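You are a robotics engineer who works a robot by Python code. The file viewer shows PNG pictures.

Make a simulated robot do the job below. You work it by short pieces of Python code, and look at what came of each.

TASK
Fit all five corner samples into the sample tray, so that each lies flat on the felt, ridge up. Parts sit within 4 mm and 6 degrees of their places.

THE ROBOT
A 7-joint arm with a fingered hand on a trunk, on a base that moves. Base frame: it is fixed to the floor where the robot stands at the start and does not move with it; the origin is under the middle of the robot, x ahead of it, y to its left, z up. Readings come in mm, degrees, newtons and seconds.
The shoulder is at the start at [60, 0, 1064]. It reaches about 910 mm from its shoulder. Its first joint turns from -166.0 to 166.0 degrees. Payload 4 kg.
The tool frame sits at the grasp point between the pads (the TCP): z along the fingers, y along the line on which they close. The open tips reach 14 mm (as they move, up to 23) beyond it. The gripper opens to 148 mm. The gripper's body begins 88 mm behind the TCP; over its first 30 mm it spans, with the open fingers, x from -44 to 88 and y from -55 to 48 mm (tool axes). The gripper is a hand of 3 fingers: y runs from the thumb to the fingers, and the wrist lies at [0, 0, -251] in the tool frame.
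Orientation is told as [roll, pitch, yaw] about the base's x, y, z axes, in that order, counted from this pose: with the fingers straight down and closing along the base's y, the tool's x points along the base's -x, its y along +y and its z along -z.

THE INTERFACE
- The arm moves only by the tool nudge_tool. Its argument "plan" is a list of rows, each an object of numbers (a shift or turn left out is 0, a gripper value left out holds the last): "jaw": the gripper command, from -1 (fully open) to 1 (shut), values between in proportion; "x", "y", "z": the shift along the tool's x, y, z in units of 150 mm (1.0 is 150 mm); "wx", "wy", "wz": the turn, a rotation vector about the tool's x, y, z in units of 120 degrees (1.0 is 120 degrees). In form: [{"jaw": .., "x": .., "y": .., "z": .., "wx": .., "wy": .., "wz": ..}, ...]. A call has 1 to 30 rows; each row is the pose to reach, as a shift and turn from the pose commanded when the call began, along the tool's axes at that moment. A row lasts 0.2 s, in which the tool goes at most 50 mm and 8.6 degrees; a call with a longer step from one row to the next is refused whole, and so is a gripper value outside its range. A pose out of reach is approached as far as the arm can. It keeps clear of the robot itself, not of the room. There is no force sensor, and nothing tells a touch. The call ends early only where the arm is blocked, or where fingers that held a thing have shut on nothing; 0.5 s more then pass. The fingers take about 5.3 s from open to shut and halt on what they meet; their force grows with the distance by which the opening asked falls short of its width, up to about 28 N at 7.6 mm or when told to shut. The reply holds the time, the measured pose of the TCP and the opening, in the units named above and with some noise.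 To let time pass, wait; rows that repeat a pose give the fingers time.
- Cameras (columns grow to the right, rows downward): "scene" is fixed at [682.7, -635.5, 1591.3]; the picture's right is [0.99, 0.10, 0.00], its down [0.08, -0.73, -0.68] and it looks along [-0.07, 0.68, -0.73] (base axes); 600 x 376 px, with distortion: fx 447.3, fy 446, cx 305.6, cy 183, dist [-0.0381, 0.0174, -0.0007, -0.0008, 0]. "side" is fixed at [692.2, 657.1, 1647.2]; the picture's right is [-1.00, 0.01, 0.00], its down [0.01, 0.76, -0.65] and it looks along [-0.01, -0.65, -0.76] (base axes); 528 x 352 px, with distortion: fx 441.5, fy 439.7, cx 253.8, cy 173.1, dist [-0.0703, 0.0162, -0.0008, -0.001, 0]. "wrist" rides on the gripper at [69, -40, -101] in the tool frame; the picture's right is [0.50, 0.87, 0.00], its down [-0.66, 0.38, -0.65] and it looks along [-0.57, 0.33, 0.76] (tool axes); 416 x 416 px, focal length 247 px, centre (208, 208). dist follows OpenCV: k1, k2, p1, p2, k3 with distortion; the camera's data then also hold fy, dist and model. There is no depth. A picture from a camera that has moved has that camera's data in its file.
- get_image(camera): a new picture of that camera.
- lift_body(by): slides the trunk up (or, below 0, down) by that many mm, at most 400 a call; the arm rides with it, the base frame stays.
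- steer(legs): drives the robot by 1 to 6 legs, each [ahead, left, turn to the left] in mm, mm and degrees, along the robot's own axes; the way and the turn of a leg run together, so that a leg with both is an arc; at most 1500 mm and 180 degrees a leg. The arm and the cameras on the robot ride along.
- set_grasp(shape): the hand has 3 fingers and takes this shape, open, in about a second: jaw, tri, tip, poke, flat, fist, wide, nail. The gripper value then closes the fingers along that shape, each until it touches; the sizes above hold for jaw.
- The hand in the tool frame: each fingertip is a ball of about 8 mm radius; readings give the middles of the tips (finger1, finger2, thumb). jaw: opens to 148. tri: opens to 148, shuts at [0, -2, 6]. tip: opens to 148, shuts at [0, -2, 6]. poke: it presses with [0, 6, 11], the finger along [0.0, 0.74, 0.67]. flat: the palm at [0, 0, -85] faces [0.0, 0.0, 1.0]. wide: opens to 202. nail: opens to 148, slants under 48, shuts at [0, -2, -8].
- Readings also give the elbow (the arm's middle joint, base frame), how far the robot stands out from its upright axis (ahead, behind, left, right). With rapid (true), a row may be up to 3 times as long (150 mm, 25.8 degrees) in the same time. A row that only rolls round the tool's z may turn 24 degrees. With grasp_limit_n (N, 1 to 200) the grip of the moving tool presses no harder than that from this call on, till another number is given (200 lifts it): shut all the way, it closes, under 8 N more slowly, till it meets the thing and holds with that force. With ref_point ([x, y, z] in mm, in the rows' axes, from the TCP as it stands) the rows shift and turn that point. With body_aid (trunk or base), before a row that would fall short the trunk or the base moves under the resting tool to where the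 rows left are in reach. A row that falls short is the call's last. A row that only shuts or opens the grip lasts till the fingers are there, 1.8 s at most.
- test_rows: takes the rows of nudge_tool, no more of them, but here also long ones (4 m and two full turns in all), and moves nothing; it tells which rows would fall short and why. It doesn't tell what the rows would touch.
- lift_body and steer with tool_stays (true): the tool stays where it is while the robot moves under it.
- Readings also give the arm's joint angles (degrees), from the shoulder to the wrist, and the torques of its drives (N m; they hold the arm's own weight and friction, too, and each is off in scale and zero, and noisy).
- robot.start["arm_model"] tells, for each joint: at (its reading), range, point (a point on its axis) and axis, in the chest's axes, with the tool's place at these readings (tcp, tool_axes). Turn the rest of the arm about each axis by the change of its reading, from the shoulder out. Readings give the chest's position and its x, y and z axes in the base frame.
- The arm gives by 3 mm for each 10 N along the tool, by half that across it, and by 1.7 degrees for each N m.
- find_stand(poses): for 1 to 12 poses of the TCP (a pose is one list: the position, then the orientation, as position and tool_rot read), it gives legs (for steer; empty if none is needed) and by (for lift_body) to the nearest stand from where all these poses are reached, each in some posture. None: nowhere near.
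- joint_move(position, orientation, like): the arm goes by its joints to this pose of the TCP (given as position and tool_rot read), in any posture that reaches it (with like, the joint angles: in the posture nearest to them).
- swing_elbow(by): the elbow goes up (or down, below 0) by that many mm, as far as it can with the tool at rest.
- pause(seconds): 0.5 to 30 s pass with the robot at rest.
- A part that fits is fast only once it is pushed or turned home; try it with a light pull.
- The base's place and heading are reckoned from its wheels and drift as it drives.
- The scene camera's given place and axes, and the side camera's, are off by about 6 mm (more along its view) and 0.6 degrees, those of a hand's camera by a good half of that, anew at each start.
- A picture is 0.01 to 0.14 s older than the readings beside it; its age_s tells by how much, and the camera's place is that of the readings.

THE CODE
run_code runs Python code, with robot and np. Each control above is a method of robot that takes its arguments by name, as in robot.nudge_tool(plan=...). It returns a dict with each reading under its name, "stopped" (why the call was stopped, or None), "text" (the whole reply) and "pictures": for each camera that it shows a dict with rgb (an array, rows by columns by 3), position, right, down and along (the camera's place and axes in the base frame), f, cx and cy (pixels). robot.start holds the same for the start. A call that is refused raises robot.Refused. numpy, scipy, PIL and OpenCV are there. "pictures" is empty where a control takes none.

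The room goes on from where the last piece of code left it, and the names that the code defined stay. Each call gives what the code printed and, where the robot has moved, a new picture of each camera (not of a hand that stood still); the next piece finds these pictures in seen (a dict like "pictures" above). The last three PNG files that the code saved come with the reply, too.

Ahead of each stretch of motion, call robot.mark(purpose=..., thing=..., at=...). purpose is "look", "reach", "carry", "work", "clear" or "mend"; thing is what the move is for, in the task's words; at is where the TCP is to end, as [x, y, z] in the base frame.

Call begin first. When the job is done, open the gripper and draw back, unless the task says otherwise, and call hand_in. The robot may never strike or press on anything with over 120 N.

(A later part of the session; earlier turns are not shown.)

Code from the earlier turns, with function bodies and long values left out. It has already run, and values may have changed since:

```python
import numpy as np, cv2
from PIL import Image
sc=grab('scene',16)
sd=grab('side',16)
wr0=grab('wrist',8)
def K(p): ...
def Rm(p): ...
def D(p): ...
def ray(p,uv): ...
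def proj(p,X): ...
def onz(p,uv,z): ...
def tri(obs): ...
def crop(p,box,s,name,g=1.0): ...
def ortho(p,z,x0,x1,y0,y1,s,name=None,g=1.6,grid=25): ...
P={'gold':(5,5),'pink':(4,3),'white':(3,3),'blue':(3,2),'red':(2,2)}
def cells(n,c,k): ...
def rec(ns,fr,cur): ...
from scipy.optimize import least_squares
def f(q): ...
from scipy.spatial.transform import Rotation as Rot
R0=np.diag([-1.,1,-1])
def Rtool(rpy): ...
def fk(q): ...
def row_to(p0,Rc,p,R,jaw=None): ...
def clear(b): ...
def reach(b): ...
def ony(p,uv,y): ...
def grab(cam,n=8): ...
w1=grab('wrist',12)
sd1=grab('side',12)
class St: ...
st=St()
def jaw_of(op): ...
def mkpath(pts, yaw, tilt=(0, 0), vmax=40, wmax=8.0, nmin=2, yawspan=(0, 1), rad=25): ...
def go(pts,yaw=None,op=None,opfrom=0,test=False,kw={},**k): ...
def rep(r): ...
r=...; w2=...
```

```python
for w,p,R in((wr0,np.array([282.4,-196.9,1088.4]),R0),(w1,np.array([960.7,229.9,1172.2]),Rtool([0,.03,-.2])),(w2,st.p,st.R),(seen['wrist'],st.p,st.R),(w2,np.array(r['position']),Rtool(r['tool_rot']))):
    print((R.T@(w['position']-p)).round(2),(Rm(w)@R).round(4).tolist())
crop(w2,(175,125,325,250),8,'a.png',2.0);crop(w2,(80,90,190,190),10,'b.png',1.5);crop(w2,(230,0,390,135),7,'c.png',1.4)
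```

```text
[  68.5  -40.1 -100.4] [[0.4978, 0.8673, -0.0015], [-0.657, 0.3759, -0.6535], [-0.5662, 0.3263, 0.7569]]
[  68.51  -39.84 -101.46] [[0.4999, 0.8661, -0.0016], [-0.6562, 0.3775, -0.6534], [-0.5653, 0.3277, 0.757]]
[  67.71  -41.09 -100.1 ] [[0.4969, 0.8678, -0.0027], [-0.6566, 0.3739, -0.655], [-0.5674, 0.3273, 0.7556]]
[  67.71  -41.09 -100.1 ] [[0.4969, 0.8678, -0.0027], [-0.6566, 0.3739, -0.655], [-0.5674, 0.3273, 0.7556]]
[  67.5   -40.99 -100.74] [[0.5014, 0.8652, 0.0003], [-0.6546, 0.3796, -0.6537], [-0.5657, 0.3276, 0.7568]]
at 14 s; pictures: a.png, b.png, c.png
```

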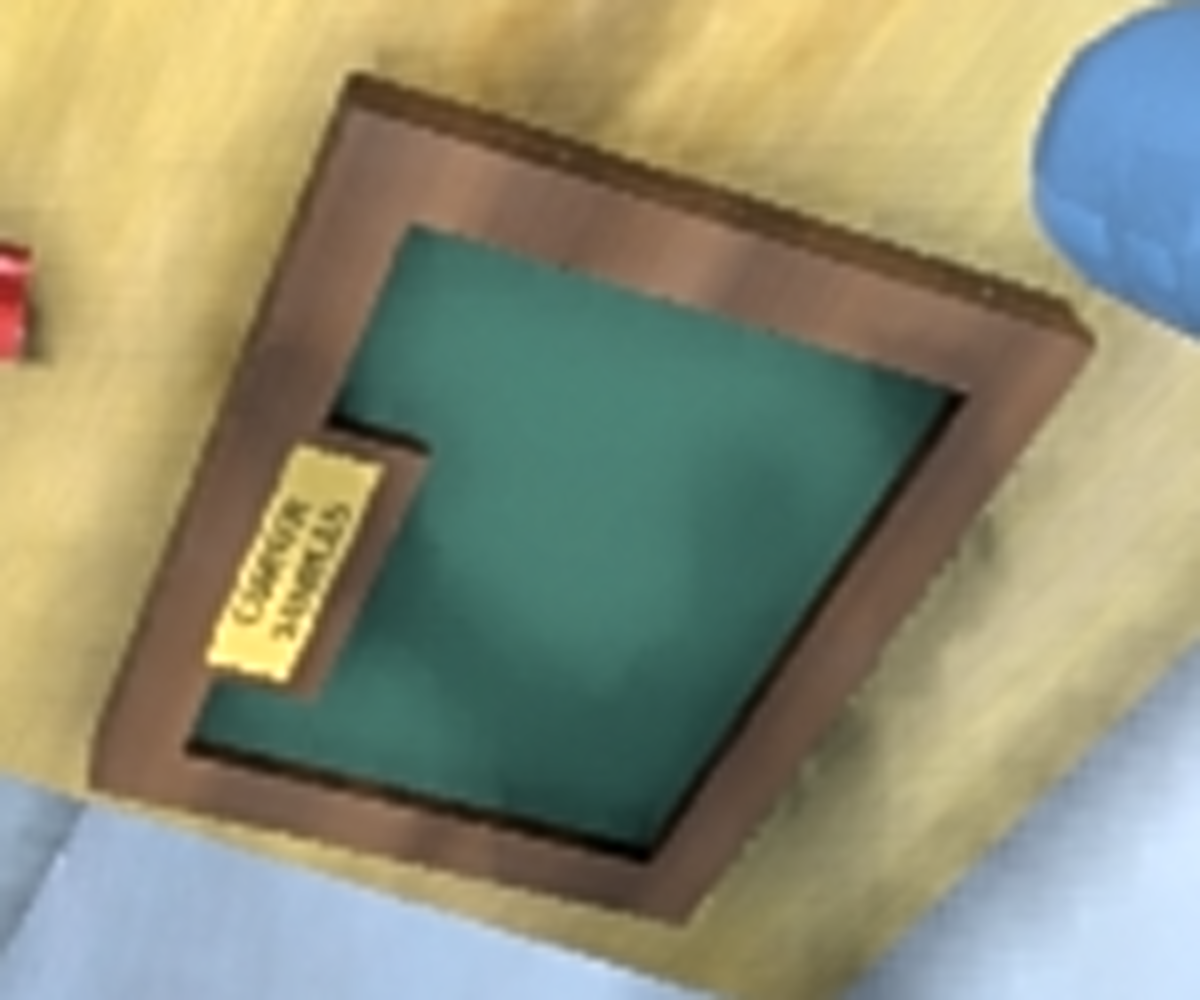

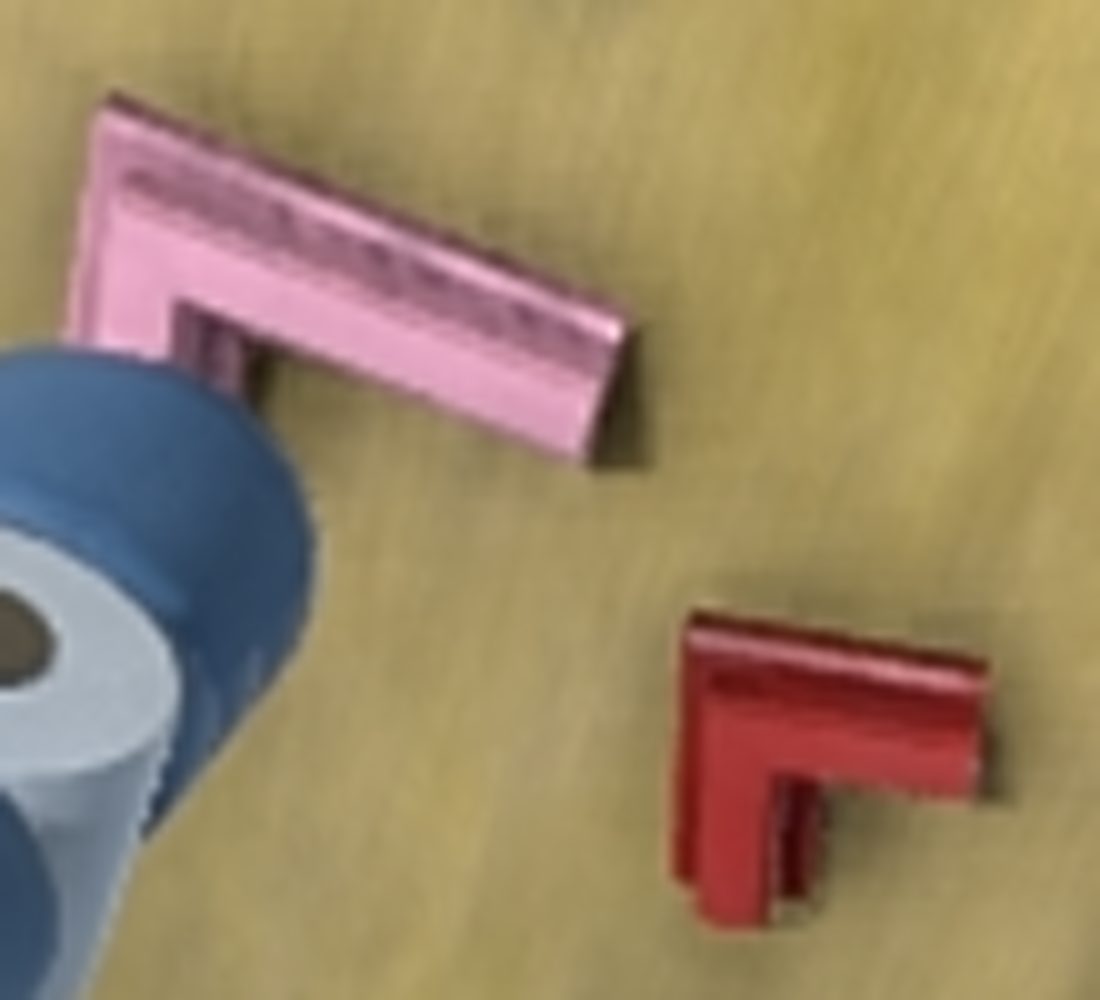

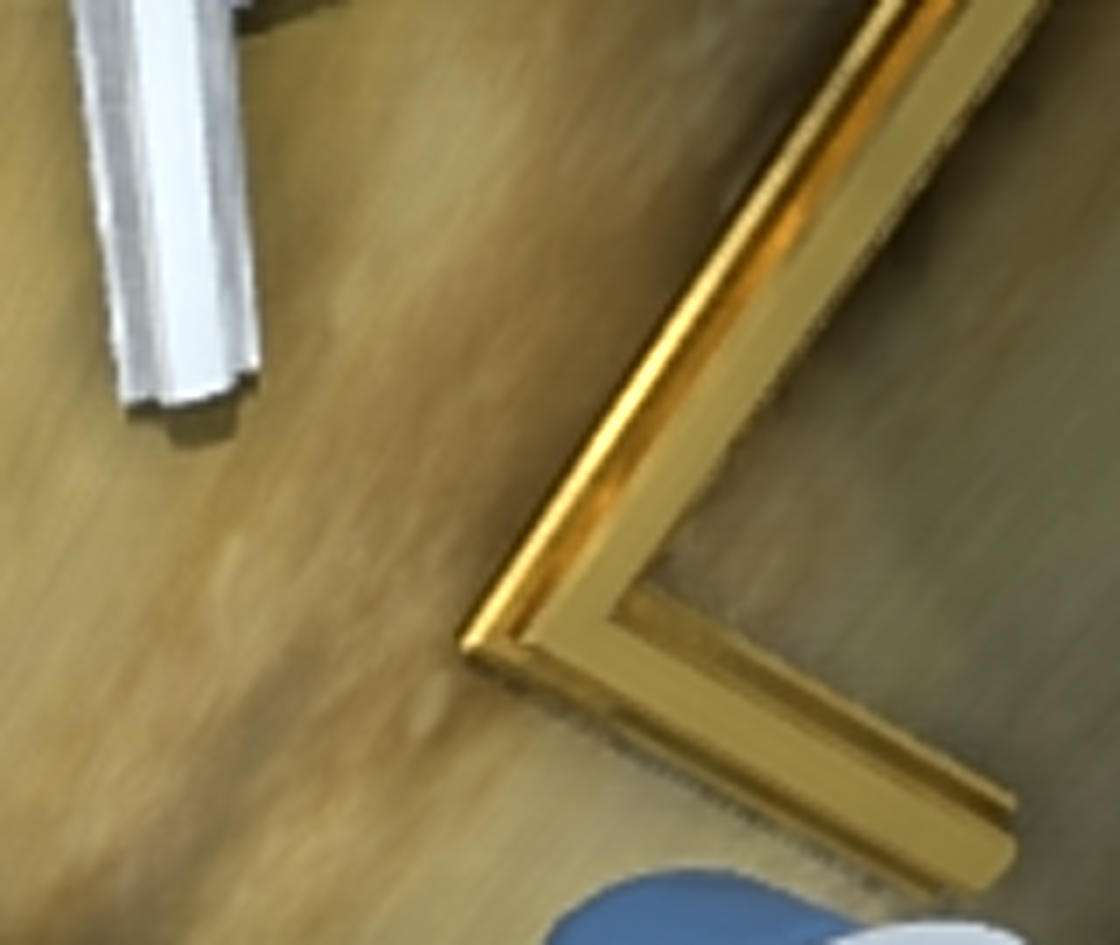

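```python
G={};PR={}
def par(n,v,s=None):
    G[n]=float(v)
    if s: PR[n]=(float(v),s)
for n,v,s in [('c',25.5,1),('wb',24,1),('wr',11.5,1),('hb',7,2),('ht',20,3),('zt',758,10),('tx',955,50),('ty',-128,50),('tth',8,5),('W',128,5),('H',153,5),('rim',21,3),('zr',776,10),('dep',7,3),('bx',25,2),('by0',27,3),('by1',101,3)]: par(n,v,s)
for n,(x,y,t) in dict(gold=(992,165,2),pink=(735,-3,271),white=(862,213,-51),blue=(703,186,291),red=(838,-42,285)).items():
    par(n+'x',x,50);par(n+'y',y,50);par(n+'t',t,20)
for c in('sc','sd'):
    for i in range(6): par(f'{c}{i}',0,9 if i<3 else .6)
for i in range(6): par(f'wm{i}',0,3 if i<3 else .35)
V={'sc':sc,'sd':sd}
def addw(name,w,sp=.5,sr=.08):
    V[name]=w
    for i in range(6): par(f'{name}_{i}',0,sp if i<3 else sr)
addw('w1',w1);addw('w2',w2)
def cam(v,g=None):
    g=G if g is None else g;p=V[v]
    if v[0]=='w': d=np.array([g[f'wm{i}']+g[f'{v}_{i}'] for i in range(6)])
    else: d=np.array([g[f'{v[:2]}{i}'] for i in range(6)])
    R=Rm(p);q=dict(p);q['position']=p['position']+d[:3]@R
    q['right'],q['down'],q['along']=cv2.Rodrigues(np.radians(d[3:]))[0]@R
    return q
def Rz(t):
    c,s=np.cos(np.radians(t)),np.sin(np.radians(t));return np.array([[c,-s,0],[s,c,0],[0,0,1.]])
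def frame(o,g=None):
    g=G if g is None else g
    if o=='tray': return np.array([g['tx'],g['ty'],g['zr']]),Rz(g['tth'])
    return np.array([g[o+'x'],g[o+'y'],g['zt']]),Rz(g[o+'t'])
def lp(o,k,g):
    if o=='tray':
        W,H,m=g['W'],g['H'],g['rim'];b=g['zt']-g['zr']
        return dict(i00=(0,0,0),i10=(W,0,0),i11=(W,H,0),i01=(0,H,0),o00=(-m,-m,0),o10=(W+m,-m,0),o11=(W+m,H+m,0),o01=(-m,H+m,0),b0=(g['bx'],g['by0'],0),b1=(g['bx'],g['by1'],0),u01=(-m,H+m,b),u11=(W+m,H+m,b),u00=(-m,-m,b))[k]
    a,b=P[o.split('_')[0]];A=(a-1)*g['c']+g['wb']/2;B=(b-1)*g['c']+g['wb']/2;h=g['ht'];w=g['wr']/2;u=g['wb']/2
    return dict(ri=(w,w,h),ro=(-w,-w,h),ra=(A,0,h),rb=(0,B,h),bo=(-u,-u,0))[k]
def wp(o,k,g=None):
    g=G if g is None else g;p,R=frame(o,g);return p+R@np.array(lp(o,k,g))
PT=[]
def addpts(v,x0,y0,s,o,d,sig=.5):
    for k,(a,b) in d.items(): PT.append((v,o,k,np.array([(a+.5)/s-.5+x0,(b+.5)/s-.5+y0]),sig))
addpts('w2',175,125,8,'tray',dict(i01=(411,224),i11=(967,396),i10=(651,864),i00=(184,753),o01=(348,103),o11=(1098,342),o10=(683,927),o00=(88,786),b1=(432,453),b0=(314,700),u01=(354,71),u11=(1064,303)))
addpts('sc',425,200,9,'tray',dict(i01=(186,188),i11=(677,171),i10=(889,695),i00=(348,721),o01=(93,133),o11=(723,109),o10=(1002,765),o00=(280,803),b1=(336,352),b0=(419,619),u00=(273,838)))
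addpts('sd',85,148,11,'tray',dict(i01=(793,678),i11=(203,749),i10=(246,226),i00=(786,165),o01=(891,742),o11=(106,830),o10=(170,178),o00=(864,98),b1=(679,507),b0=(683,256),u01=(888,786),u11=(125,872)))
addpts('w1',0,0,4,'tray',dict(i11=(353,235),o11=(397,298)))
addpts('w1',0,0,4,'gold',dict(ri=(668,238),ra=(586,460),rb=(887,350)))
addpts('w1',0,0,4,'white',dict(rb=(931,151)))
addpts('w2',230,0,7,'gold',dict(ri=(610,618),ro=(527,640),ra=(1002,869)))
addpts('w2',230,0,7,'white',dict(ra=(198,398)))
addpts('w2',80,90,10,'pink',dict(ri=(176,301),rb=(594,432),bo=(112,90)))
addpts('w2',80,90,10,'red',dict(ri=(775,774),rb=(976,770),ra=(733,927),bo=(692,609)))
addpts('sc',345,215,13,'pink',dict(ri=(207,160),rb=(540,150),ra=(175,572)))
addpts('sc',345,215,13,'red',dict(ri=(810,386),rb=(986,334),ra=(840,553)))
addpts('sc',325,130,5,'blue',dict(ri=(126,184),rb=(184,164),ra=(156,266)),.7)
addpts('sc',325,130,5,'white',dict(ri=(439,164),rb=(512,113),ra=(509,240)),.7)
addpts('sc',325,130,5,'gold',dict(ri=(697,245),ra=(921,261),rb=(646,92)),.7)
addpts('sd',55,145,5,'pink',dict(ri=(909,262),rb=(791,275),ra=(919,131)),.7)
addpts('sd',55,145,5,'red',dict(ri=(707,206),rb=(646,229),ra=(706,154)),.7)
addpts('sd',55,145,5,'blue',dict(ri=(968,603),rb=(905,636),ra=(939,493)),.7)
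addpts('sd',55,145,5,'white',dict(ri=(603,667),rb=(497,757),ra=(538,567)),.7)
addpts('sd',55,145,5,'gold',dict(ri=(331,583),ra=(88,576),rb=(311,810)),.7)
EXTRA=[]
def resid(g,free):
    cs={};out=[]
    for v,o,k,uv,s in PT:
        if v not in cs: cs[v]=cam(v,g)
        out.append((proj(cs[v],wp(o,k,g))[0]-uv)/s)
    for f in EXTRA: out.append(f(g))
    return np.concatenate(out)
def solve(free=None,fn=None,show=None):
    free=list(G) if free is None else free;fn=fn or (lambda g:resid(g,free))
    def F(x):
        g=dict(G);g.update(zip(free,x));e=fn(g)
        e=np.sign(e)*np.sqrt(2*4*np.log1p(e*e/8))
        return np.r_[e,[(g[n]-PR[n][0])/PR[n][1] for n in free if n in PR]]
    r=least_squares(F,[G[n] for n in free],x_scale='jac',max_nfev=25,ftol=1e-5);G.update(zip(free,map(float,r.x)))
    sd_=dict(zip(free,np.sqrt(np.diag(np.linalg.pinv(r.jac.T@r.jac)))))
    if show is not False: print('rms',np.sqrt(np.mean(r.fun**2)).round(2),len(r.fun),' '.join(f"{n}={G[n]:.2f}({sd_[n]:.2f})" for n in (show or free) if n in sd_))
solve(show=[n for n in G if '_' not in n])
```

```text
rms 0.55 226 c=25.97(0.22) wb=24.90(0.60) wr=10.95(0.41) hb=7.00(2.00) ht=17.21(0.89) zt=751.76(3.77) tx=959.10(1.93) ty=-126.20(2.41) tth=8.73(0.27) W=128.76(0.93) H=154.31(1.12) rim=19.65(0.31) zr=768.70(3.69) dep=7.00(3.00) bx=24.91(0.56) by0=26.13(0.85) by1=102.68(1.00) goldx=990.95(1.33) goldy=162.05(1.19) goldt=3.12(0.36) pinkx=735.74(1.57) pinky=-8.14(1.94) pinkt=272.44(0.56) whitex=861.76(1.00) whitey=209.83(1.04) whitet=-49.27(0.64) bluex=702.86(1.58) bluey=180.92(1.71) bluet=290.87(1.22) redx=839.06(1.52) redy=-45.65(2.02) redt=286.42(0.85) sc0=3.61(5.35) sc1=0.45(4.80) sc2=5.73(6.01) sc3=0.59(0.22) sc4=0.34(0.26) sc5=0.38(0.26) sd0=-10.58(4.80) sd1=-1.67(5.18) sd2=5.52(4.84) sd3=0.16(0.26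) sd4=0.13(0.26) sd5=0.60(0.26) wm0=-0.17(1.75) wm1=-3.04(2.14) wm2=-5.36(2.17) wm3=-0.23(0.20) wm4=-0.04(0.23) wm5=-0.38(0.22)
at 14 s; pictures: none, as the robot has not moved
```

```python
def onpiece(o,x,y,z=0):
    p,R=frame(o);return p+R@np.array([x,y,z])
gp=onpiece('pink',42,4.6,21);yaw=G['pinkt']-90-30-360;print(gp,yaw)
print(robot.test_rows(plan=[row_to(st.p,st.R,gp+[0,0,50],Rtool([0,0,yaw])),row_to(st.p,st.R,gp,Rtool([0,0,yaw])),row_to(st.p,st.R,[985,-5,830],Rtool([0,0,-270]))])['text'])
if go([gp+[0,0,50]],yaw,test=True):
    robot.mark(purpose="reach",thing="pink corner sample",at=gp.round().tolist())
    r=go([gp+[0,0,50]],yaw,op=70)
    w3=grab('wrist',10);w3['r']=st.log[-1];addw('w3',w3)
    crop(w3,(0,0,416,416),3,'a.png',1.5)
```

```text
[742.12082711 -49.90683353 772.75848586] -207.5599841497957
every row is in reach
fingertips at the last pose, as now bent (base frame): [[954.0, -59.0, 824.0], [954.0, 49.0, 824.0], [1048.0, -5.0, 824.0]]
17 every row is in reach
fingertips at the last pose, as now bent (base frame): [[776.0, -102.0, 817.0], [680.0, -52.0, 817.0], [771.0, 6.0, 817.0]]
t 17.5 pos [741.7, -48.6, 821.7] err [-0.4  1.3 -1.1] rot [-0.1, 0.0, 152.3] rerr [ 0.09 -0.05 -0.14] open 69.8 
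 tips [[36.7, 22.3, 5.8], [-36.8, 21.4, 5.6], [0.6, -42.9, 6.1]] 
 q [51.7, 67.7, -54.0, 99.1, 68.8, 53.4, -18.8] tau [0.66, -16.05, -5.89, -2.03, -0.04, 0.14, -0.02] chest [679.4, 427.8, 1148.7] None
at 17 s; pictures: scene, wrist, side, a.png
```

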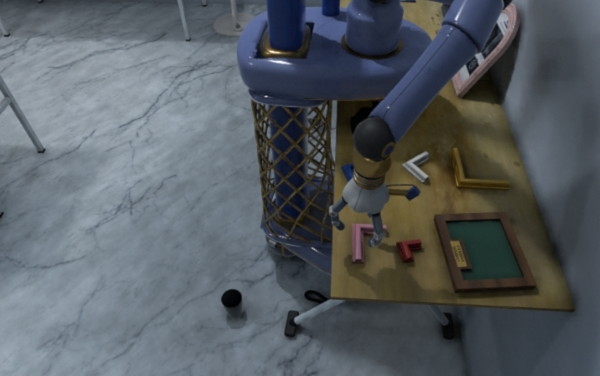

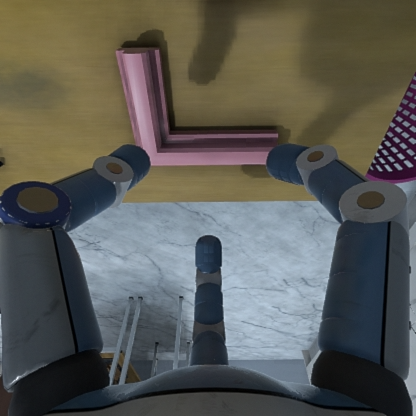

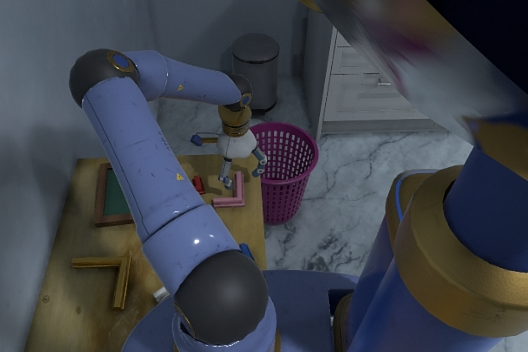

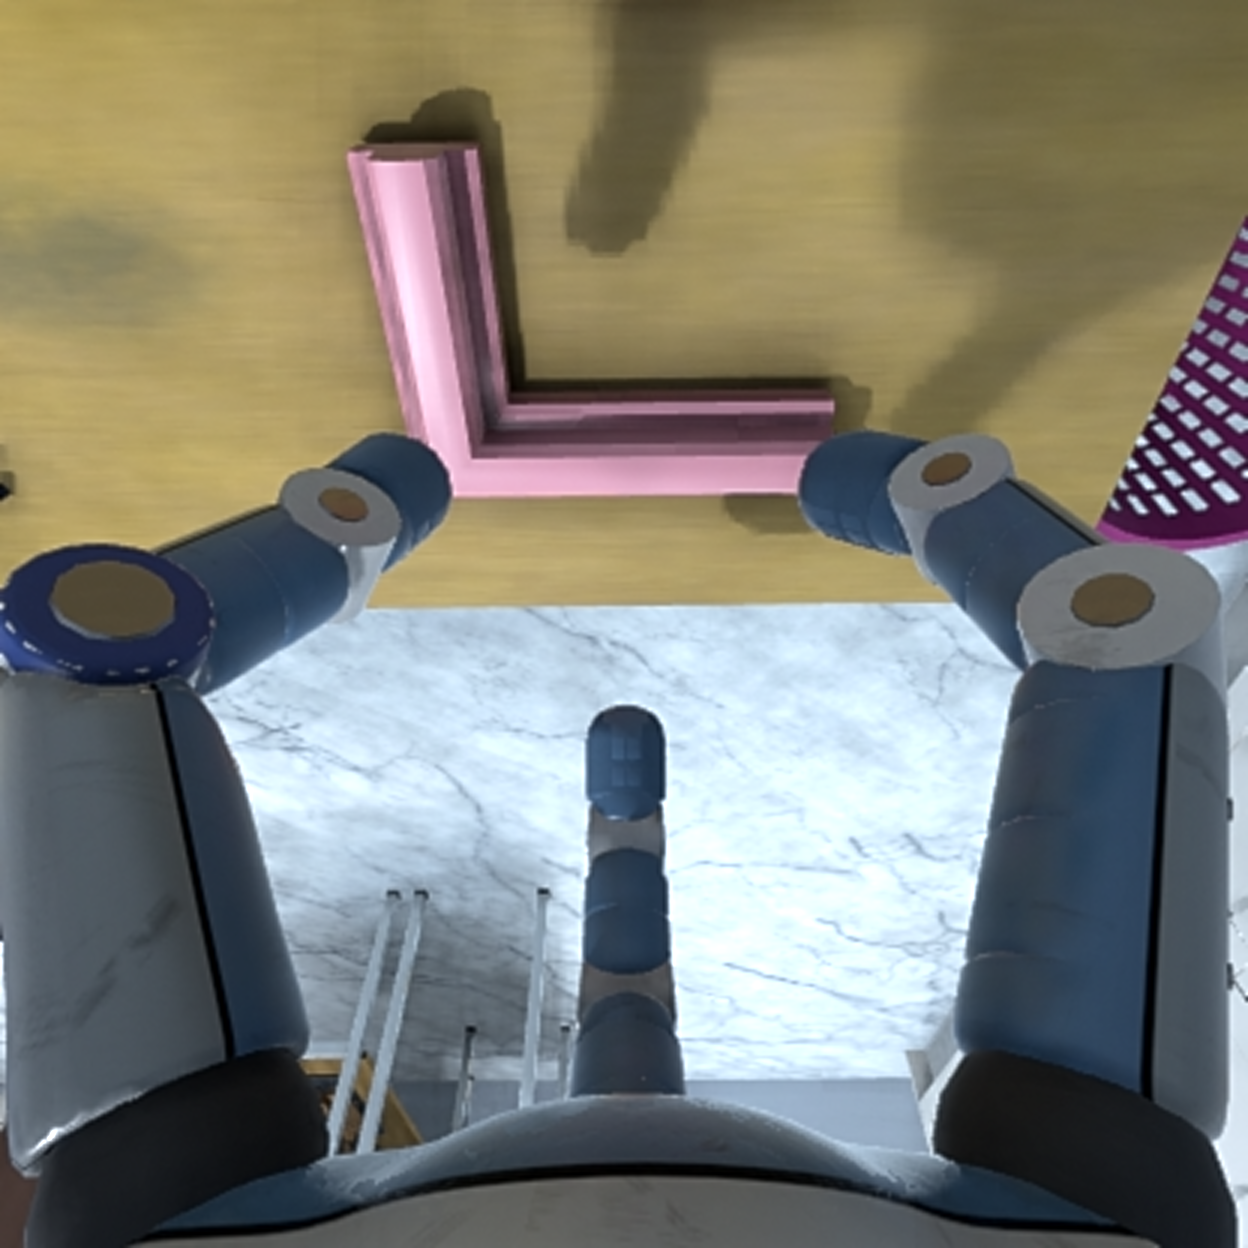

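```python
print(r['elbow'],(st.R.T@(w3['position']-st.p)).round(2),(Rm(w3)@st.R).round(4).tolist())
def Lpoly(o,w,g):
    a,b=P[o.split('_')[0]];A=(a-1)*g['c']+g['wb']/2;B=(b-1)*g['c']+g['wb']/2;w=w/2
    return np.array([(-w,-w),(A,-w),(A,w),(w,w),(w,B),(-w,B)])
def traypoly(g): return np.array([(0,0),(g['W'],0),(g['W'],g['H']),(0,g['H']),(0,g['by1']),(g['bx'],g['by1']),(g['bx'],g['by0']),(0,g['by0'])])
def loops(o,g=None):
    g=G if g is None else g;p,R=frame(o,g)
    if o=='tray':
        m=g['rim'];L=[(traypoly(g),0),(traypoly(g),-g['dep']),(np.array([(-m,-m),(g['W']+m,-m),(g['W']+m,g['H']+m),(-m,g['H']+m)]),0)]
    else: L=[(Lpoly(o,g['wr'],g),g['ht']),(Lpoly(o,g['wb'],g),0),(Lpoly(o,g['wb'],g),g['hb'])]
    return [p+np.c_[l,np.full(len(l),z)]@R.T for l,z in L]
def overlay(v,objs,box,s,name,gain=1.5,pts=None,which=(0,1,2),gam=1):
    p=cam(v);a=p['rgbf'][box[1]:box[3],box[0]:box[2]]
    a=(255*np.clip(cv2.resize(a.astype(np.float32),None,fx=s,fy=s,interpolation=cv2.INTER_CUBIC)*gain/255,0,1)**gam).astype(np.uint8).copy()
    T=lambda uv:(((uv-box[:2])+.5)*s-.5)
    for o in objs:
        for i,(l,col) in enumerate(zip(loops(o),[(0,255,0),(0,200,255),(255,255,0)])):
            if i in which: cv2.polylines(a,[(T(proj(p,l))*16).astype(np.int32)],True,col,1,cv2.LINE_AA,4)
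    if pts is not None:
        for uv in pts: cv2.circle(a,tuple(T(np.array(uv)).round().astype(int).tolist()),2,(255,0,0),-1)
    Image.fromarray(a).save(name)
crop(w3,(105,30,185,90),14,'a.png',1.6);crop(w3,(125,110,295,180),7,'b.png',1.6)
overlay('w3',['pink'],(100,30,310,190),6,'c.png')
```

```text
[915.1, 158.9, 1255.9] [  69.47  -39.31 -101.34] [[0.4975, 0.8675, 0.0018], [-0.6556, 0.3774, -0.6541], [-0.5681, 0.3242, 0.7564]]
at 17 s; pictures: a.png, b.png, c.png
```

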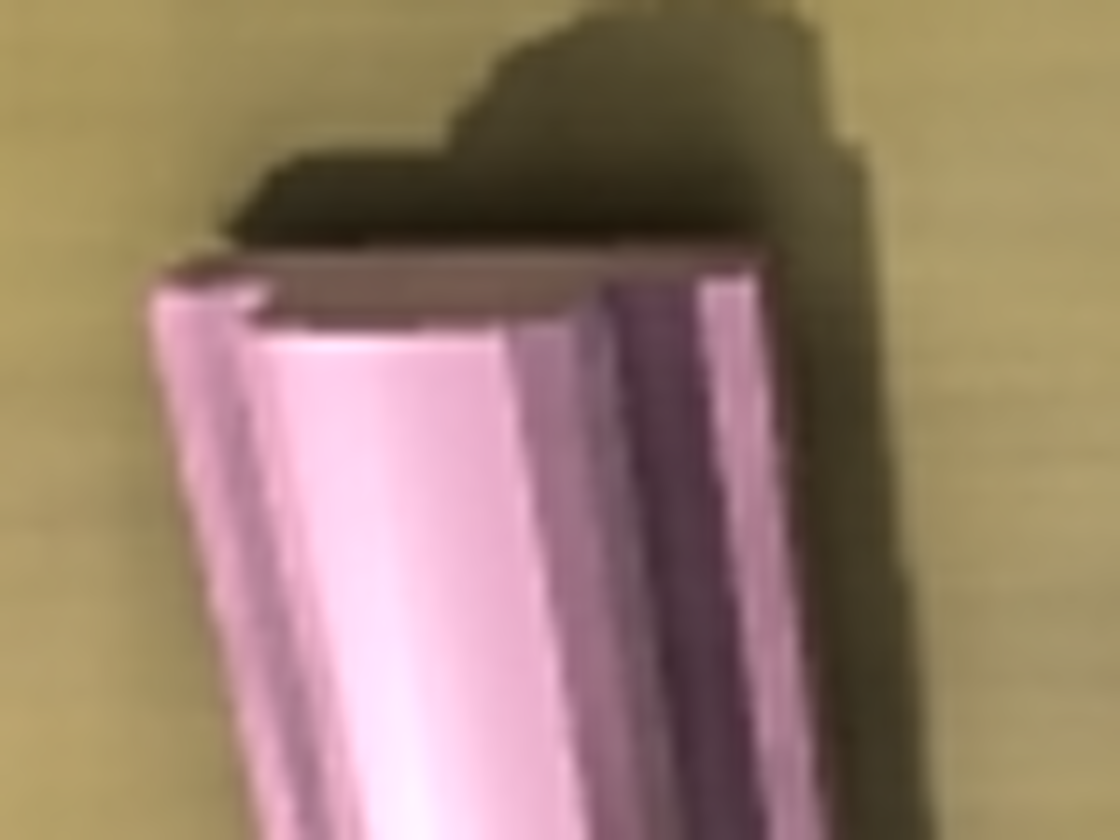

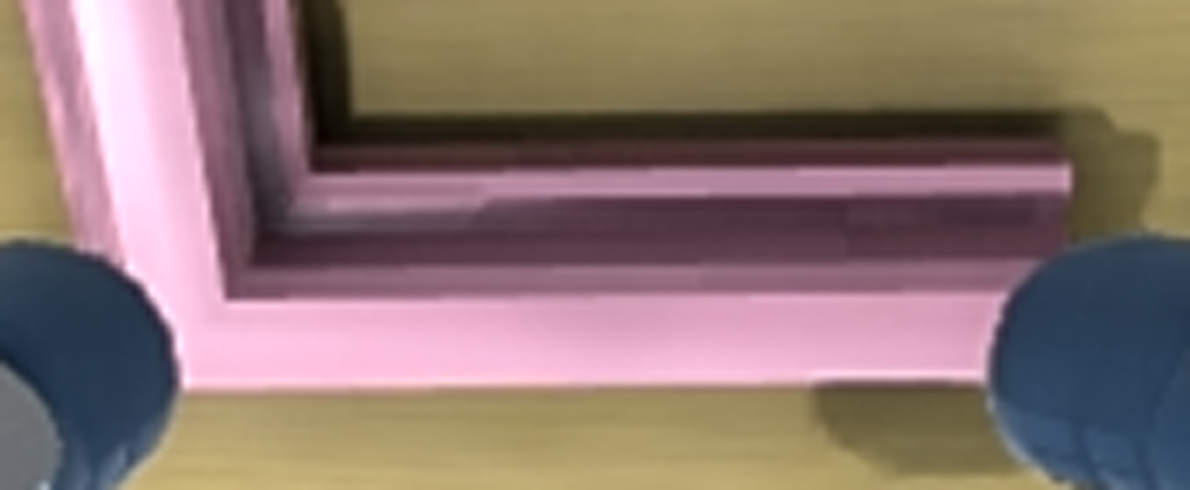

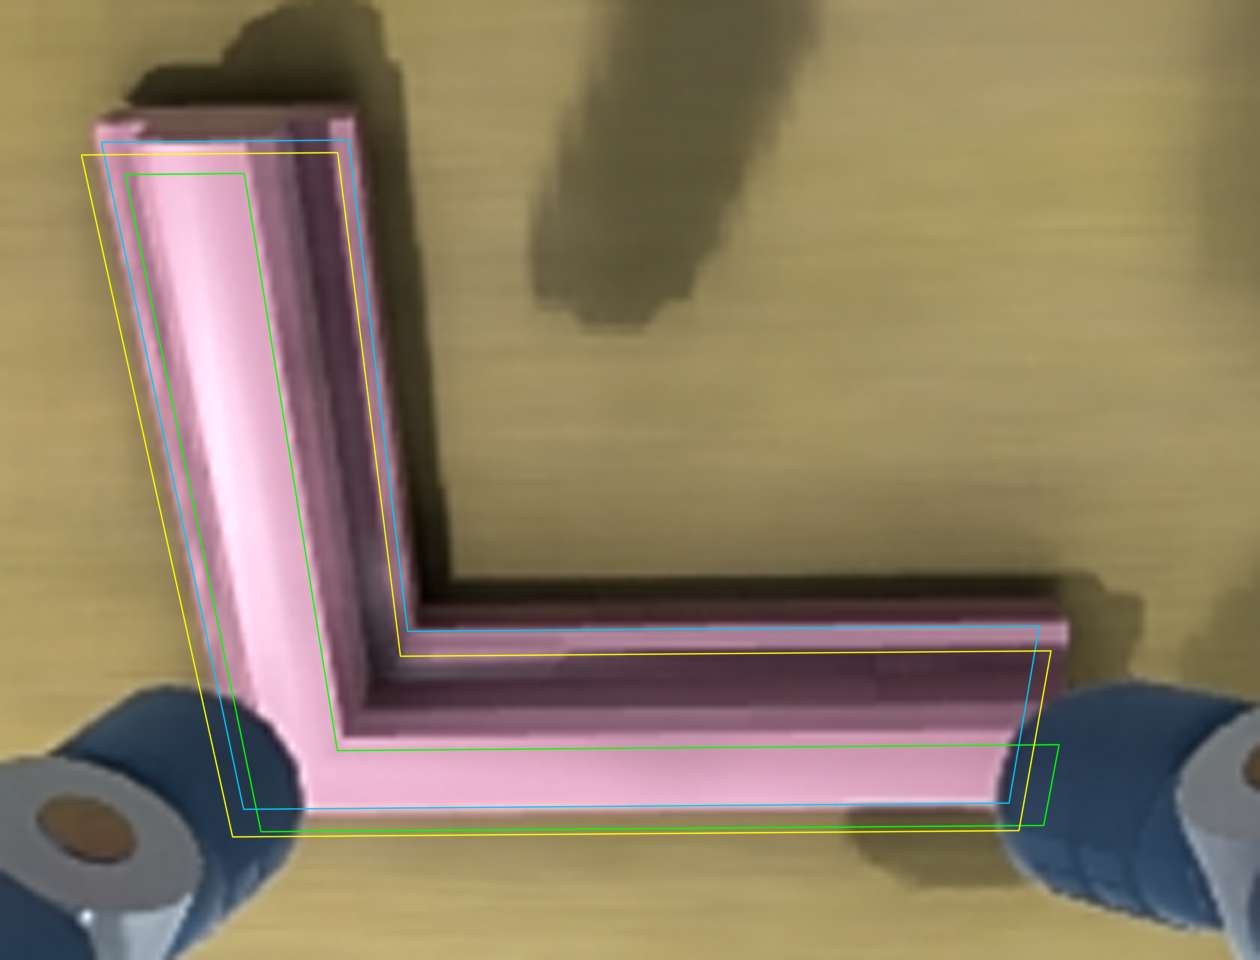

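```python
_lp0=lp
def lp(o,k,g):
    if o=='tray' or k in('ri','ro','ra','rb','bo'): return _lp0(o,k,g)
    lv,i=k[0],int(k[1]);q=Lpoly(o,g['wr'] if lv=='t' else g['wb'],g)[i]
    return (q[0],q[1],{'t':g['ht'],'s':g['hb'],'f':0}[lv])
addpts('w3',105,30,14,'pink',dict(f5=(215,252),f4=(772,243),s5=(150,287),s4=(757,277),t5=(250,331),t4=(503,327)),.4)
addpts('w3',125,110,7,'pink',dict(t3=(226,299),s3=(306,173),s2=(1072,162),f2=(1060,138),f3=(316,148)),.4)
solve(show=[n for n in G if '_' not in n and n[0]!='s'])
overlay('w3',['pink'],(100,30,310,190),6,'c.png')
# profile rectification on end face of leg B
p=cam('w3');o,R=frame('pink');B=2*G['c']+G['wb']/2
xs=np.arange(-16,16,1/30);zs=np.arange(24,-3,-1/30);X,Z=np.meshgrid(xs,zs)
uv=proj(p,o+np.c_[X.ravel(),np.full(X.size,B),Z.ravel()]@R.T).astype(np.float32)
Image.fromarray(np.clip(1.8*cv2.remap(p['rgbf'].astype(np.float32),uv[:,0].reshape(X.shape),uv[:,1].reshape(X.shape),cv2.INTER_CUBIC),0,255).astype(np.uint8)).save('a.png')
# fingertips: nominal camera in tool frame
CT=np.array([68.9,-39.9,-100.9]);RT=np.array([[.5,.8660,0],[-.6555,.3785,-.6535],[-.5660,.3268,.7569]]);U,_,Vt=np.linalg.svd(RT);RT=U@Vt
ims=[]
for w,rr in((w1,82),(w2,62.8),(w3,42.8)):
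    a=np.clip(cv2.resize(w['rgbf'][90:310].astype(np.float32),None,fx=3,fy=3,interpolation=cv2.INTER_CUBIC)*2,0,255).astype(np.uint8).copy()
    for az in(30,150,270):
        c=np.array([rr*np.cos(np.radians(az)),rr*np.sin(np.radians(az)),6]);d=c-CT;n=np.linalg.norm(d);d/=n;e1=np.cross(d,[0,0,1]);e1/=np.linalg.norm(e1);e2=np.cross(d,e1)
        t=np.linspace(0,6.283,40)[:,None];q=(c+8*(np.cos(t)*e1+np.sin(t)*e2)-CT)@RT.T;uv=q[:,:2]/q[:,2:]*247.2+207.5
        cv2.polylines(a,[(((uv-[0,90]+.5)*3-.5)*16).astype(np.int32)],True,(255,255,0),1,cv2.LINE_AA,4)
    ims.append(a)
Image.fromarray(np.vstack([ims[0],ims[2]])).save('b.png')
```

```text
rms 0.61 254 c=26.01(0.15) wb=24.86(0.25) wr=10.17(0.24) hb=6.55(0.52) ht=18.93(0.52) zt=750.45(2.83) tx=960.65(1.23) ty=-126.81(1.30) tth=8.89(0.23) W=128.87(0.65) H=154.22(0.85) rim=19.59(0.29) zr=768.46(2.87) dep=7.00(3.00) bx=24.92(0.55) by0=26.10(0.85) by1=102.66(0.91) goldx=991.48(0.88) goldy=161.70(0.93) goldt=3.23(0.32) pinkx=736.91(0.72) pinky=-9.84(0.80) pinkt=272.93(0.25) whitex=862.30(0.80) whitey=209.07(0.88) whitet=-49.18(0.60) bluex=703.58(1.14) bluey=179.51(1.39) bluet=290.98(1.21) redx=840.42(0.88) redy=-46.81(0.97) redt=286.83(0.84) wm0=-0.07(1.26) wm1=-1.89(1.92) wm2=-4.42(2.05) wm3=-0.32(0.17) wm4=-0.07(0.21) wm5=-0.22(0.18)
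at 17 s; pictures: c.png, a.png, b.png
```

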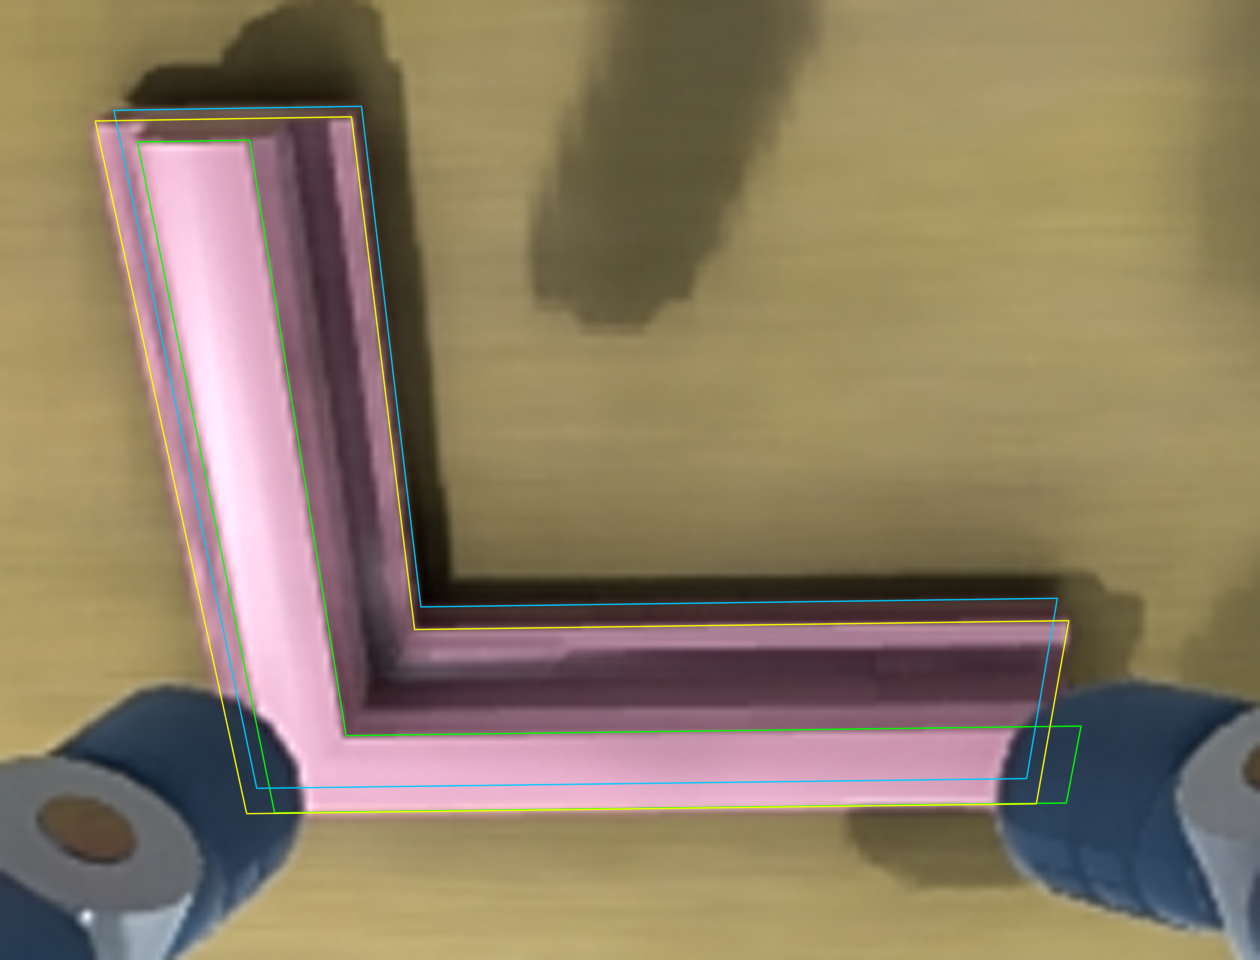

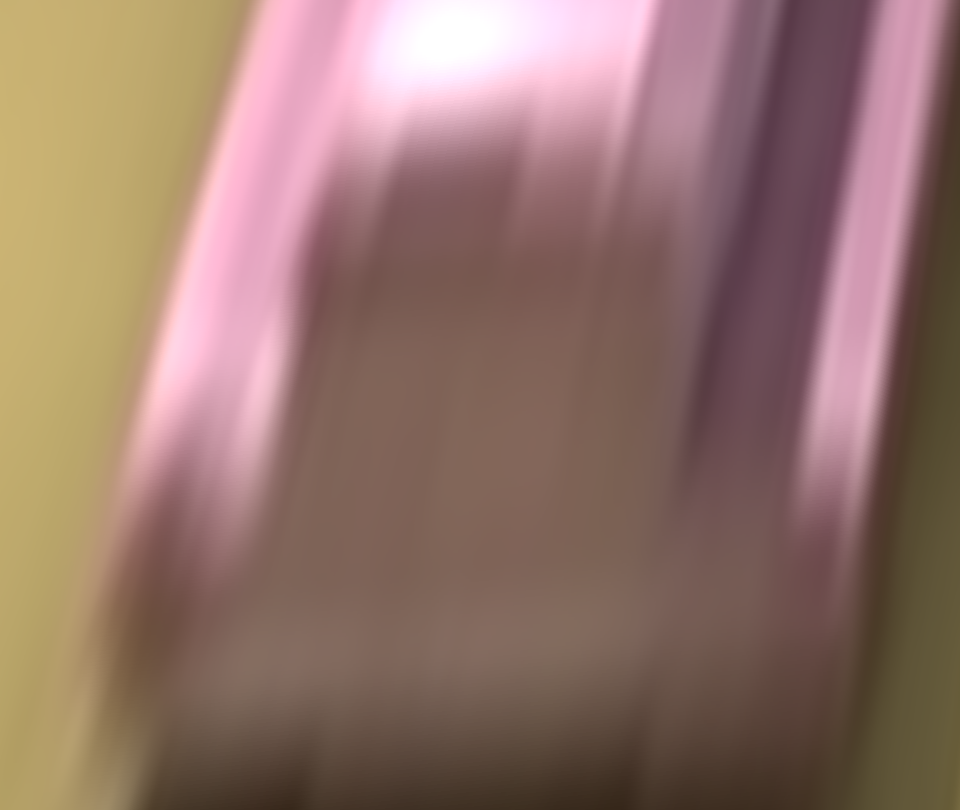

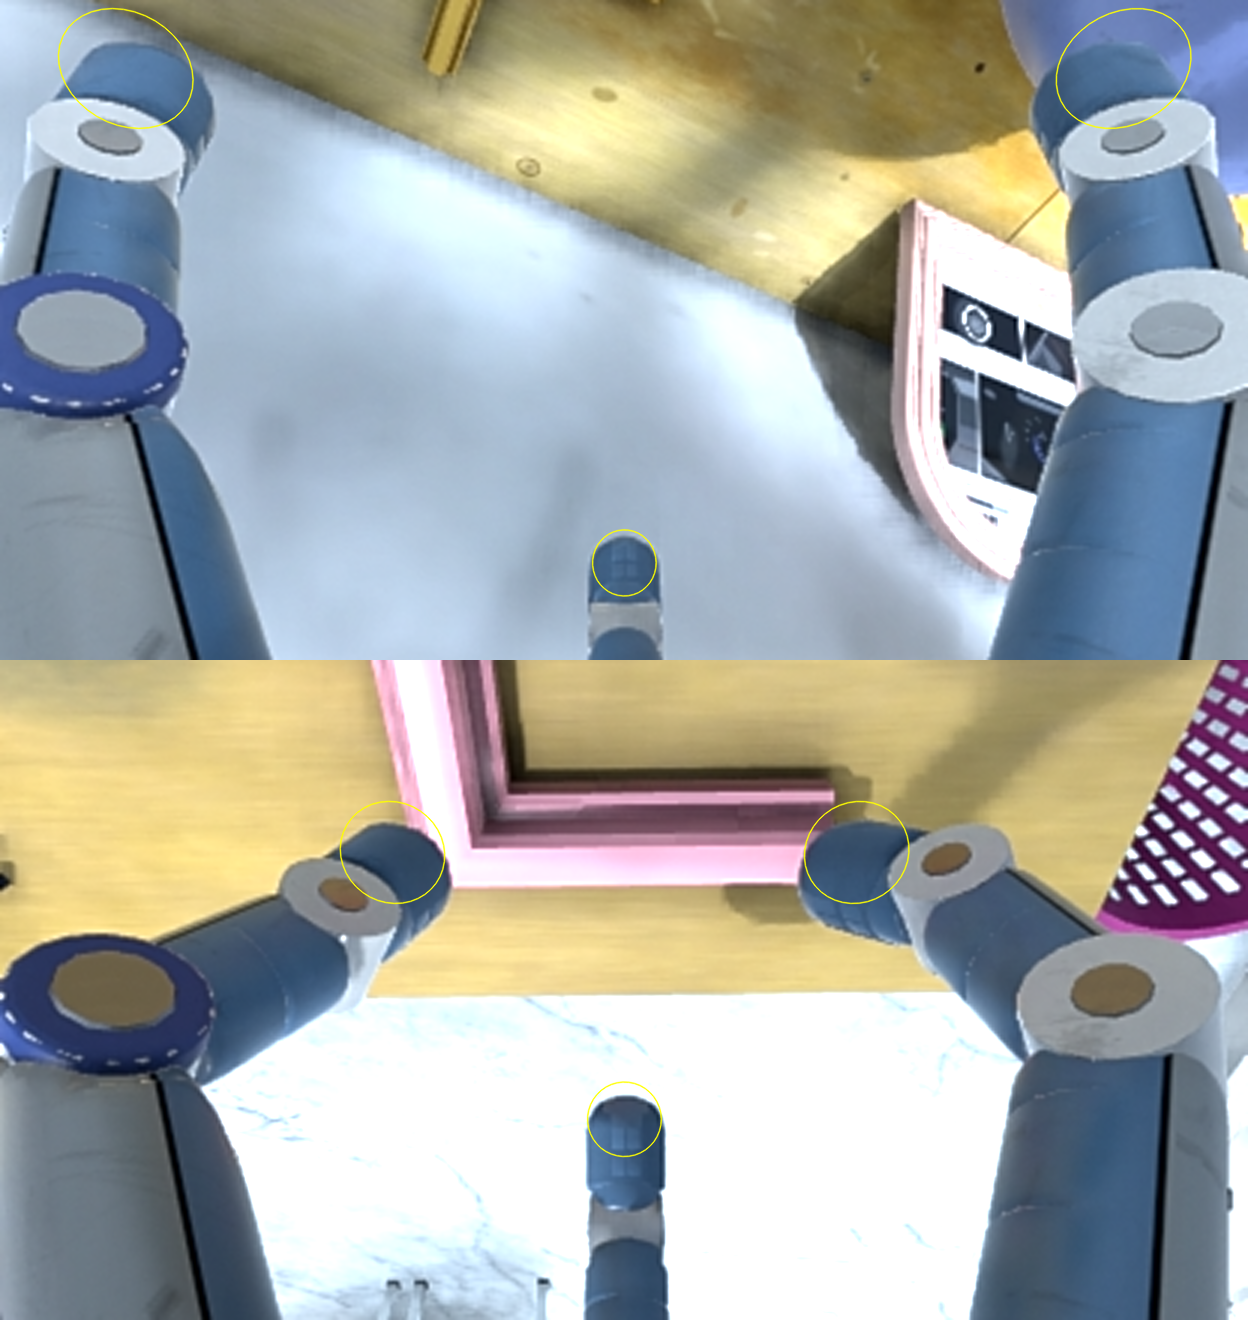

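```python
from scipy.ndimage import map_coordinates
def samp(img,uv):
    return np.stack([map_coordinates(img[:,:,c],[uv[...,1],uv[...,0]],order=1,mode='nearest') for c in range(3)],-1)
def edge_at(img,uv,n,rng,tw=1.0,proj_c=None,bias=None):
    s=np.arange(-rng-1,rng+1.01,.1);t=np.array([-n[1],n[0]]);ts=np.linspace(-tw,tw,5)
    pr=samp(img,uv+s[:,None,None]*n+ts[None,:,None]*t).mean(1)
    from scipy.ndimage import gaussian_filter1d
    d=gaussian_filter1d(pr,5,axis=0,order=1,mode='nearest')*10
    m=np.linalg.norm(d,axis=1) if proj_c is None else d@proj_c
    ok=np.where((m[1:-1]>=m[:-2])&(m[1:-1]>m[2:])&(np.abs(s[1:-1])<=rng))[0]+1
    if not len(ok): return None,0
    sc_=m[ok]*(np.exp(-.5*(s[ok]/bias)**2) if bias else 1)
    i=ok[np.argmax(sc_)];return uv+s[i]*n,m[i]
SIL=[];dbg=[]
specs=[(wr0,82,[(30,(366,124),(150,300)),(270,(49,124),(240,390)),(150,(207.7,280),(190,350))]),
       (w2,62.8,[(30,(323,144),(120,270)),(270,(92,144),(270,410)),(150,(207.7,266),(190,350))]),
       (w3,42.8,[(30,(284,162),(110,260)),(270,(132,162),(280,430)),(150,(207.7,247.5),(190,350))])]
for w,rr,L in specs:
    row=[]
    for az,c,(a0,a1) in L:
        c=np.array(c);R_=12 if az==150 else 19;pts=[]
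        for a in np.radians(np.linspace(a0,a1,14)):
            n=np.array([np.cos(a),np.sin(a)]);e,m=edge_at(w['rgbf'],c+R_*n,n,4)
            if e is not None and m>6: SIL.append((np.array([rr*np.cos(np.radians(az)),rr*np.sin(np.radians(az)),6]),e));pts.append(e)
        dbg.append((w,c,pts,np.array([rr*np.cos(np.radians(az)),rr*np.sin(np.radians(az)),6])))
par('rv',8.5,.7)
def camtool(g=None):
    g=G if g is None else g;d=np.array([g[f'wm{i}'] for i in range(6)])
    return CT+d[:3]@RT,cv2.Rodrigues(np.radians(d[3:]))[0]@RT
def silres(g):
    c,R=camtool(g);C=np.array([s[0] for s in SIL]);uv=np.array([s[1] for s in SIL])
    d=np.c_[(uv-208)/247.2,np.ones(len(uv))]@R;d/=np.linalg.norm(d,axis=1,keepdims=True)
    return (np.linalg.norm(np.cross(C-c,d),axis=1)-g['rv'])/.6
solve([f'wm{i}' for i in range(6)]+['rv'],silres)
EXTRA[:]=[silres]
solve(show=[n for n in G if '_' not in n and n[0]!='s'])
tiles=[];cc,RR=camtool()
for w,c,pts,C in dbg:
    x0,y0=(c-30).astype(int);a=np.clip(cv2.resize(w['rgbf'][y0:y0+60,x0:x0+60].astype(np.float32),None,fx=6,fy=6,interpolation=cv2.INTER_CUBIC)*1.8,0,255).astype(np.uint8).copy()
    d=C-cc;d/=np.linalg.norm(d);e1=np.cross(d,[0,0,1]);e1/=np.linalg.norm(e1);e2=np.cross(d,e1);t=np.linspace(0,6.283,40)[:,None]
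    q=(C+G['rv']*(np.cos(t)*e1+np.sin(t)*e2)-cc)@RR.T;uv=q[:,:2]/q[:,2:]*247.2+208
    cv2.polylines(a,[(((uv-[x0,y0]+.5)*6-.5)*16).astype(np.int32)],True,(255,255,0),1,cv2.LINE_AA,4)
    for e in pts: cv2.circle(a,tuple(((e-[x0,y0]+.5)*6-.5).round().astype(int).tolist()),2,(255,0,0),-1)
    tiles.append(a)
Image.fromarray(np.vstack([np.hstack(tiles[i:i+3]) for i in(0,3,6)])).save('a.png')
```

```text
rms 0.58 132 wm0=-0.04(0.68) wm1=-2.97(0.37) wm2=-4.10(0.33) wm3=-0.03(0.13) wm4=-0.12(0.25) wm5=-0.06(0.12) rv=8.53(0.10)
rms 0.61 380 c=25.99(0.13) wb=24.82(0.24) wr=10.16(0.24) hb=6.53(0.51) ht=18.89(0.51) zt=750.32(1.07) tx=961.31(0.76) ty=-126.61(1.00) tth=9.02(0.15) W=128.95(0.62) H=154.32(0.74) rim=19.58(0.29) zr=768.38(1.15) dep=7.00(3.00) bx=24.94(0.54) by0=26.12(0.85) by1=102.72(0.87) goldx=991.56(0.74) goldy=162.08(0.67) goldt=3.35(0.27) pinkx=737.21(0.57) pinky=-10.06(0.49) pinkt=273.06(0.15) whitex=862.30(0.69) whitey=209.19(0.81) whitet=-49.16(0.57) bluex=703.56(1.12) bluey=179.25(1.32) bluet=291.08(1.20) redx=840.90(0.62) redy=-46.83(0.76) redt=286.94(0.83) wm0=-0.19(0.32) wm1=-2.45(0.26) wm2=-4.35(0.30) wm3=-0.22(0.09) wm4=-0.18(0.11) wm5=-0.11(0.06) rv=8.49(0.09)
at 17 s; pictures: a.png
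```

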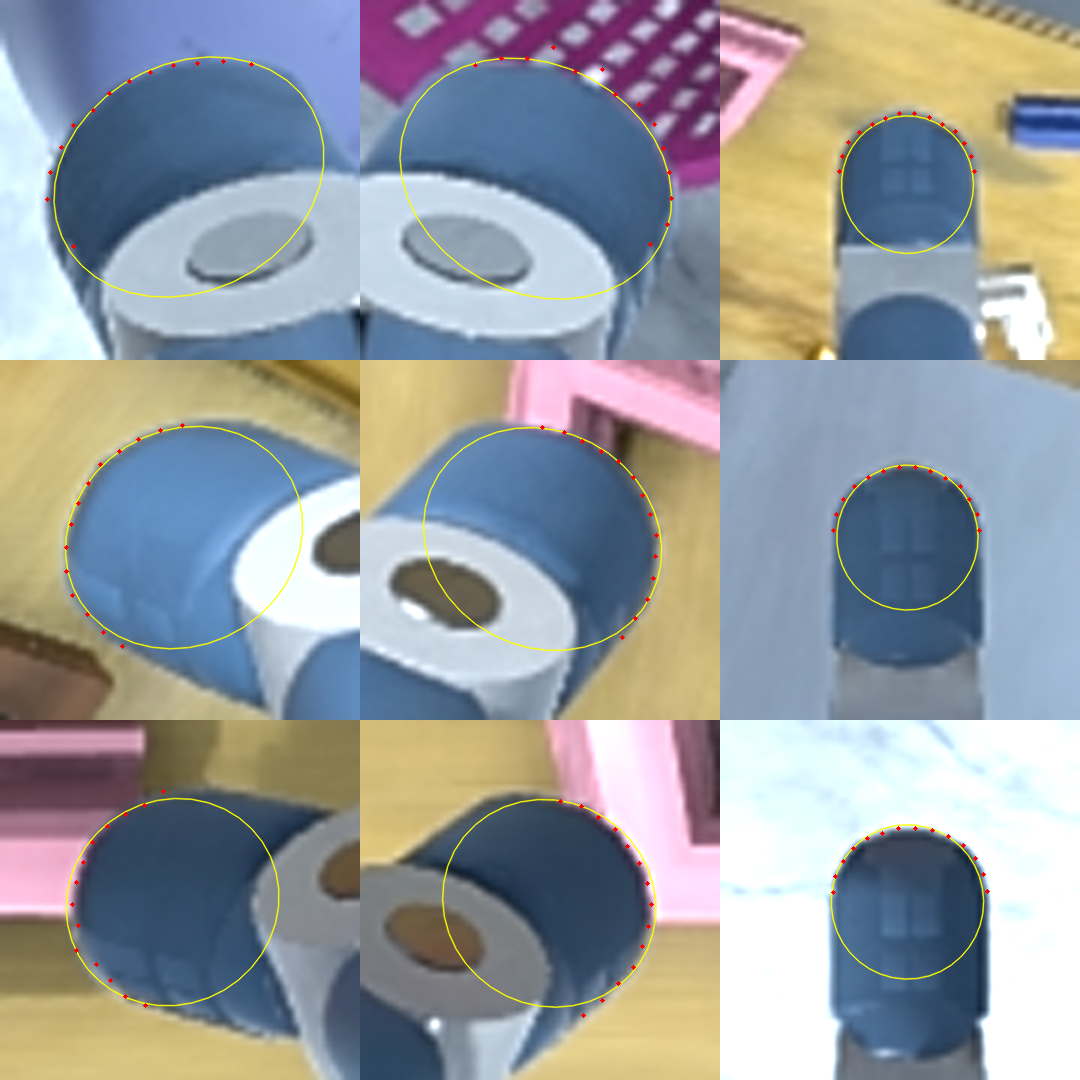

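```python
NW=[3]
def wshot(n=8):
    NW[0]+=1;name=f'w{NW[0]}';w=grab('wrist',n);w['r']=st.log[-1];addw(name,w)
    R=Rm(w).T@RT;p=w['position']-R@CT
    print(name,'tool by cam',p.round(2),'vs cmd',(p-st.p).round(2),np.degrees(Rot.from_matrix(R@st.R.T).as_rotvec()).round(2));return name
gp=onpiece('pink',42,4.6,21.4);yaw=G['pinkt']-90-30-360;print(gp,yaw)
robot.mark(purpose="reach",thing="pink corner sample",at=gp.round().tolist())
r=go([gp+[0,0,25],gp],yaw,op=40,vmax=12,yawspan=(0,.5))
v=wshot();overlay(v,['pink'],(40,20,376,280),3,'a.png',which=(0,2));crop(V[v],(130,140,290,260),7,'b.png',1.8)
```

```text
[744.04549727 -51.75034383 771.7233845 ] -206.93694046928516
t 19.3 pos [743.8, -52.0, 770.8] err [-0.2 -0.2 -0.9] rot [-0.1, -0.1, 152.7] rerr [ 0.13  0.04 -0.36] open 40.0 
 tips [[24.1, 14.4, 6.4], [-24.1, 14.6, 6.0], [0.4, -28.1, 5.5]] 
 q [54.4, 72.8, -49.2, 96.0, 72.3, 49.4, -20.3] tau [0.73, -16.18, -6.07, -1.77, -0.06, 0.06, 0.01] chest [679.5, 427.8, 1148.7] None
w4 tool by cam [744.4  -51.25 772.25] vs cmd [0.36 0.5  0.53] [ 0.12  0.04 -0.28]
at 19 s; pictures: scene, wrist, side, a.png, b.png
```

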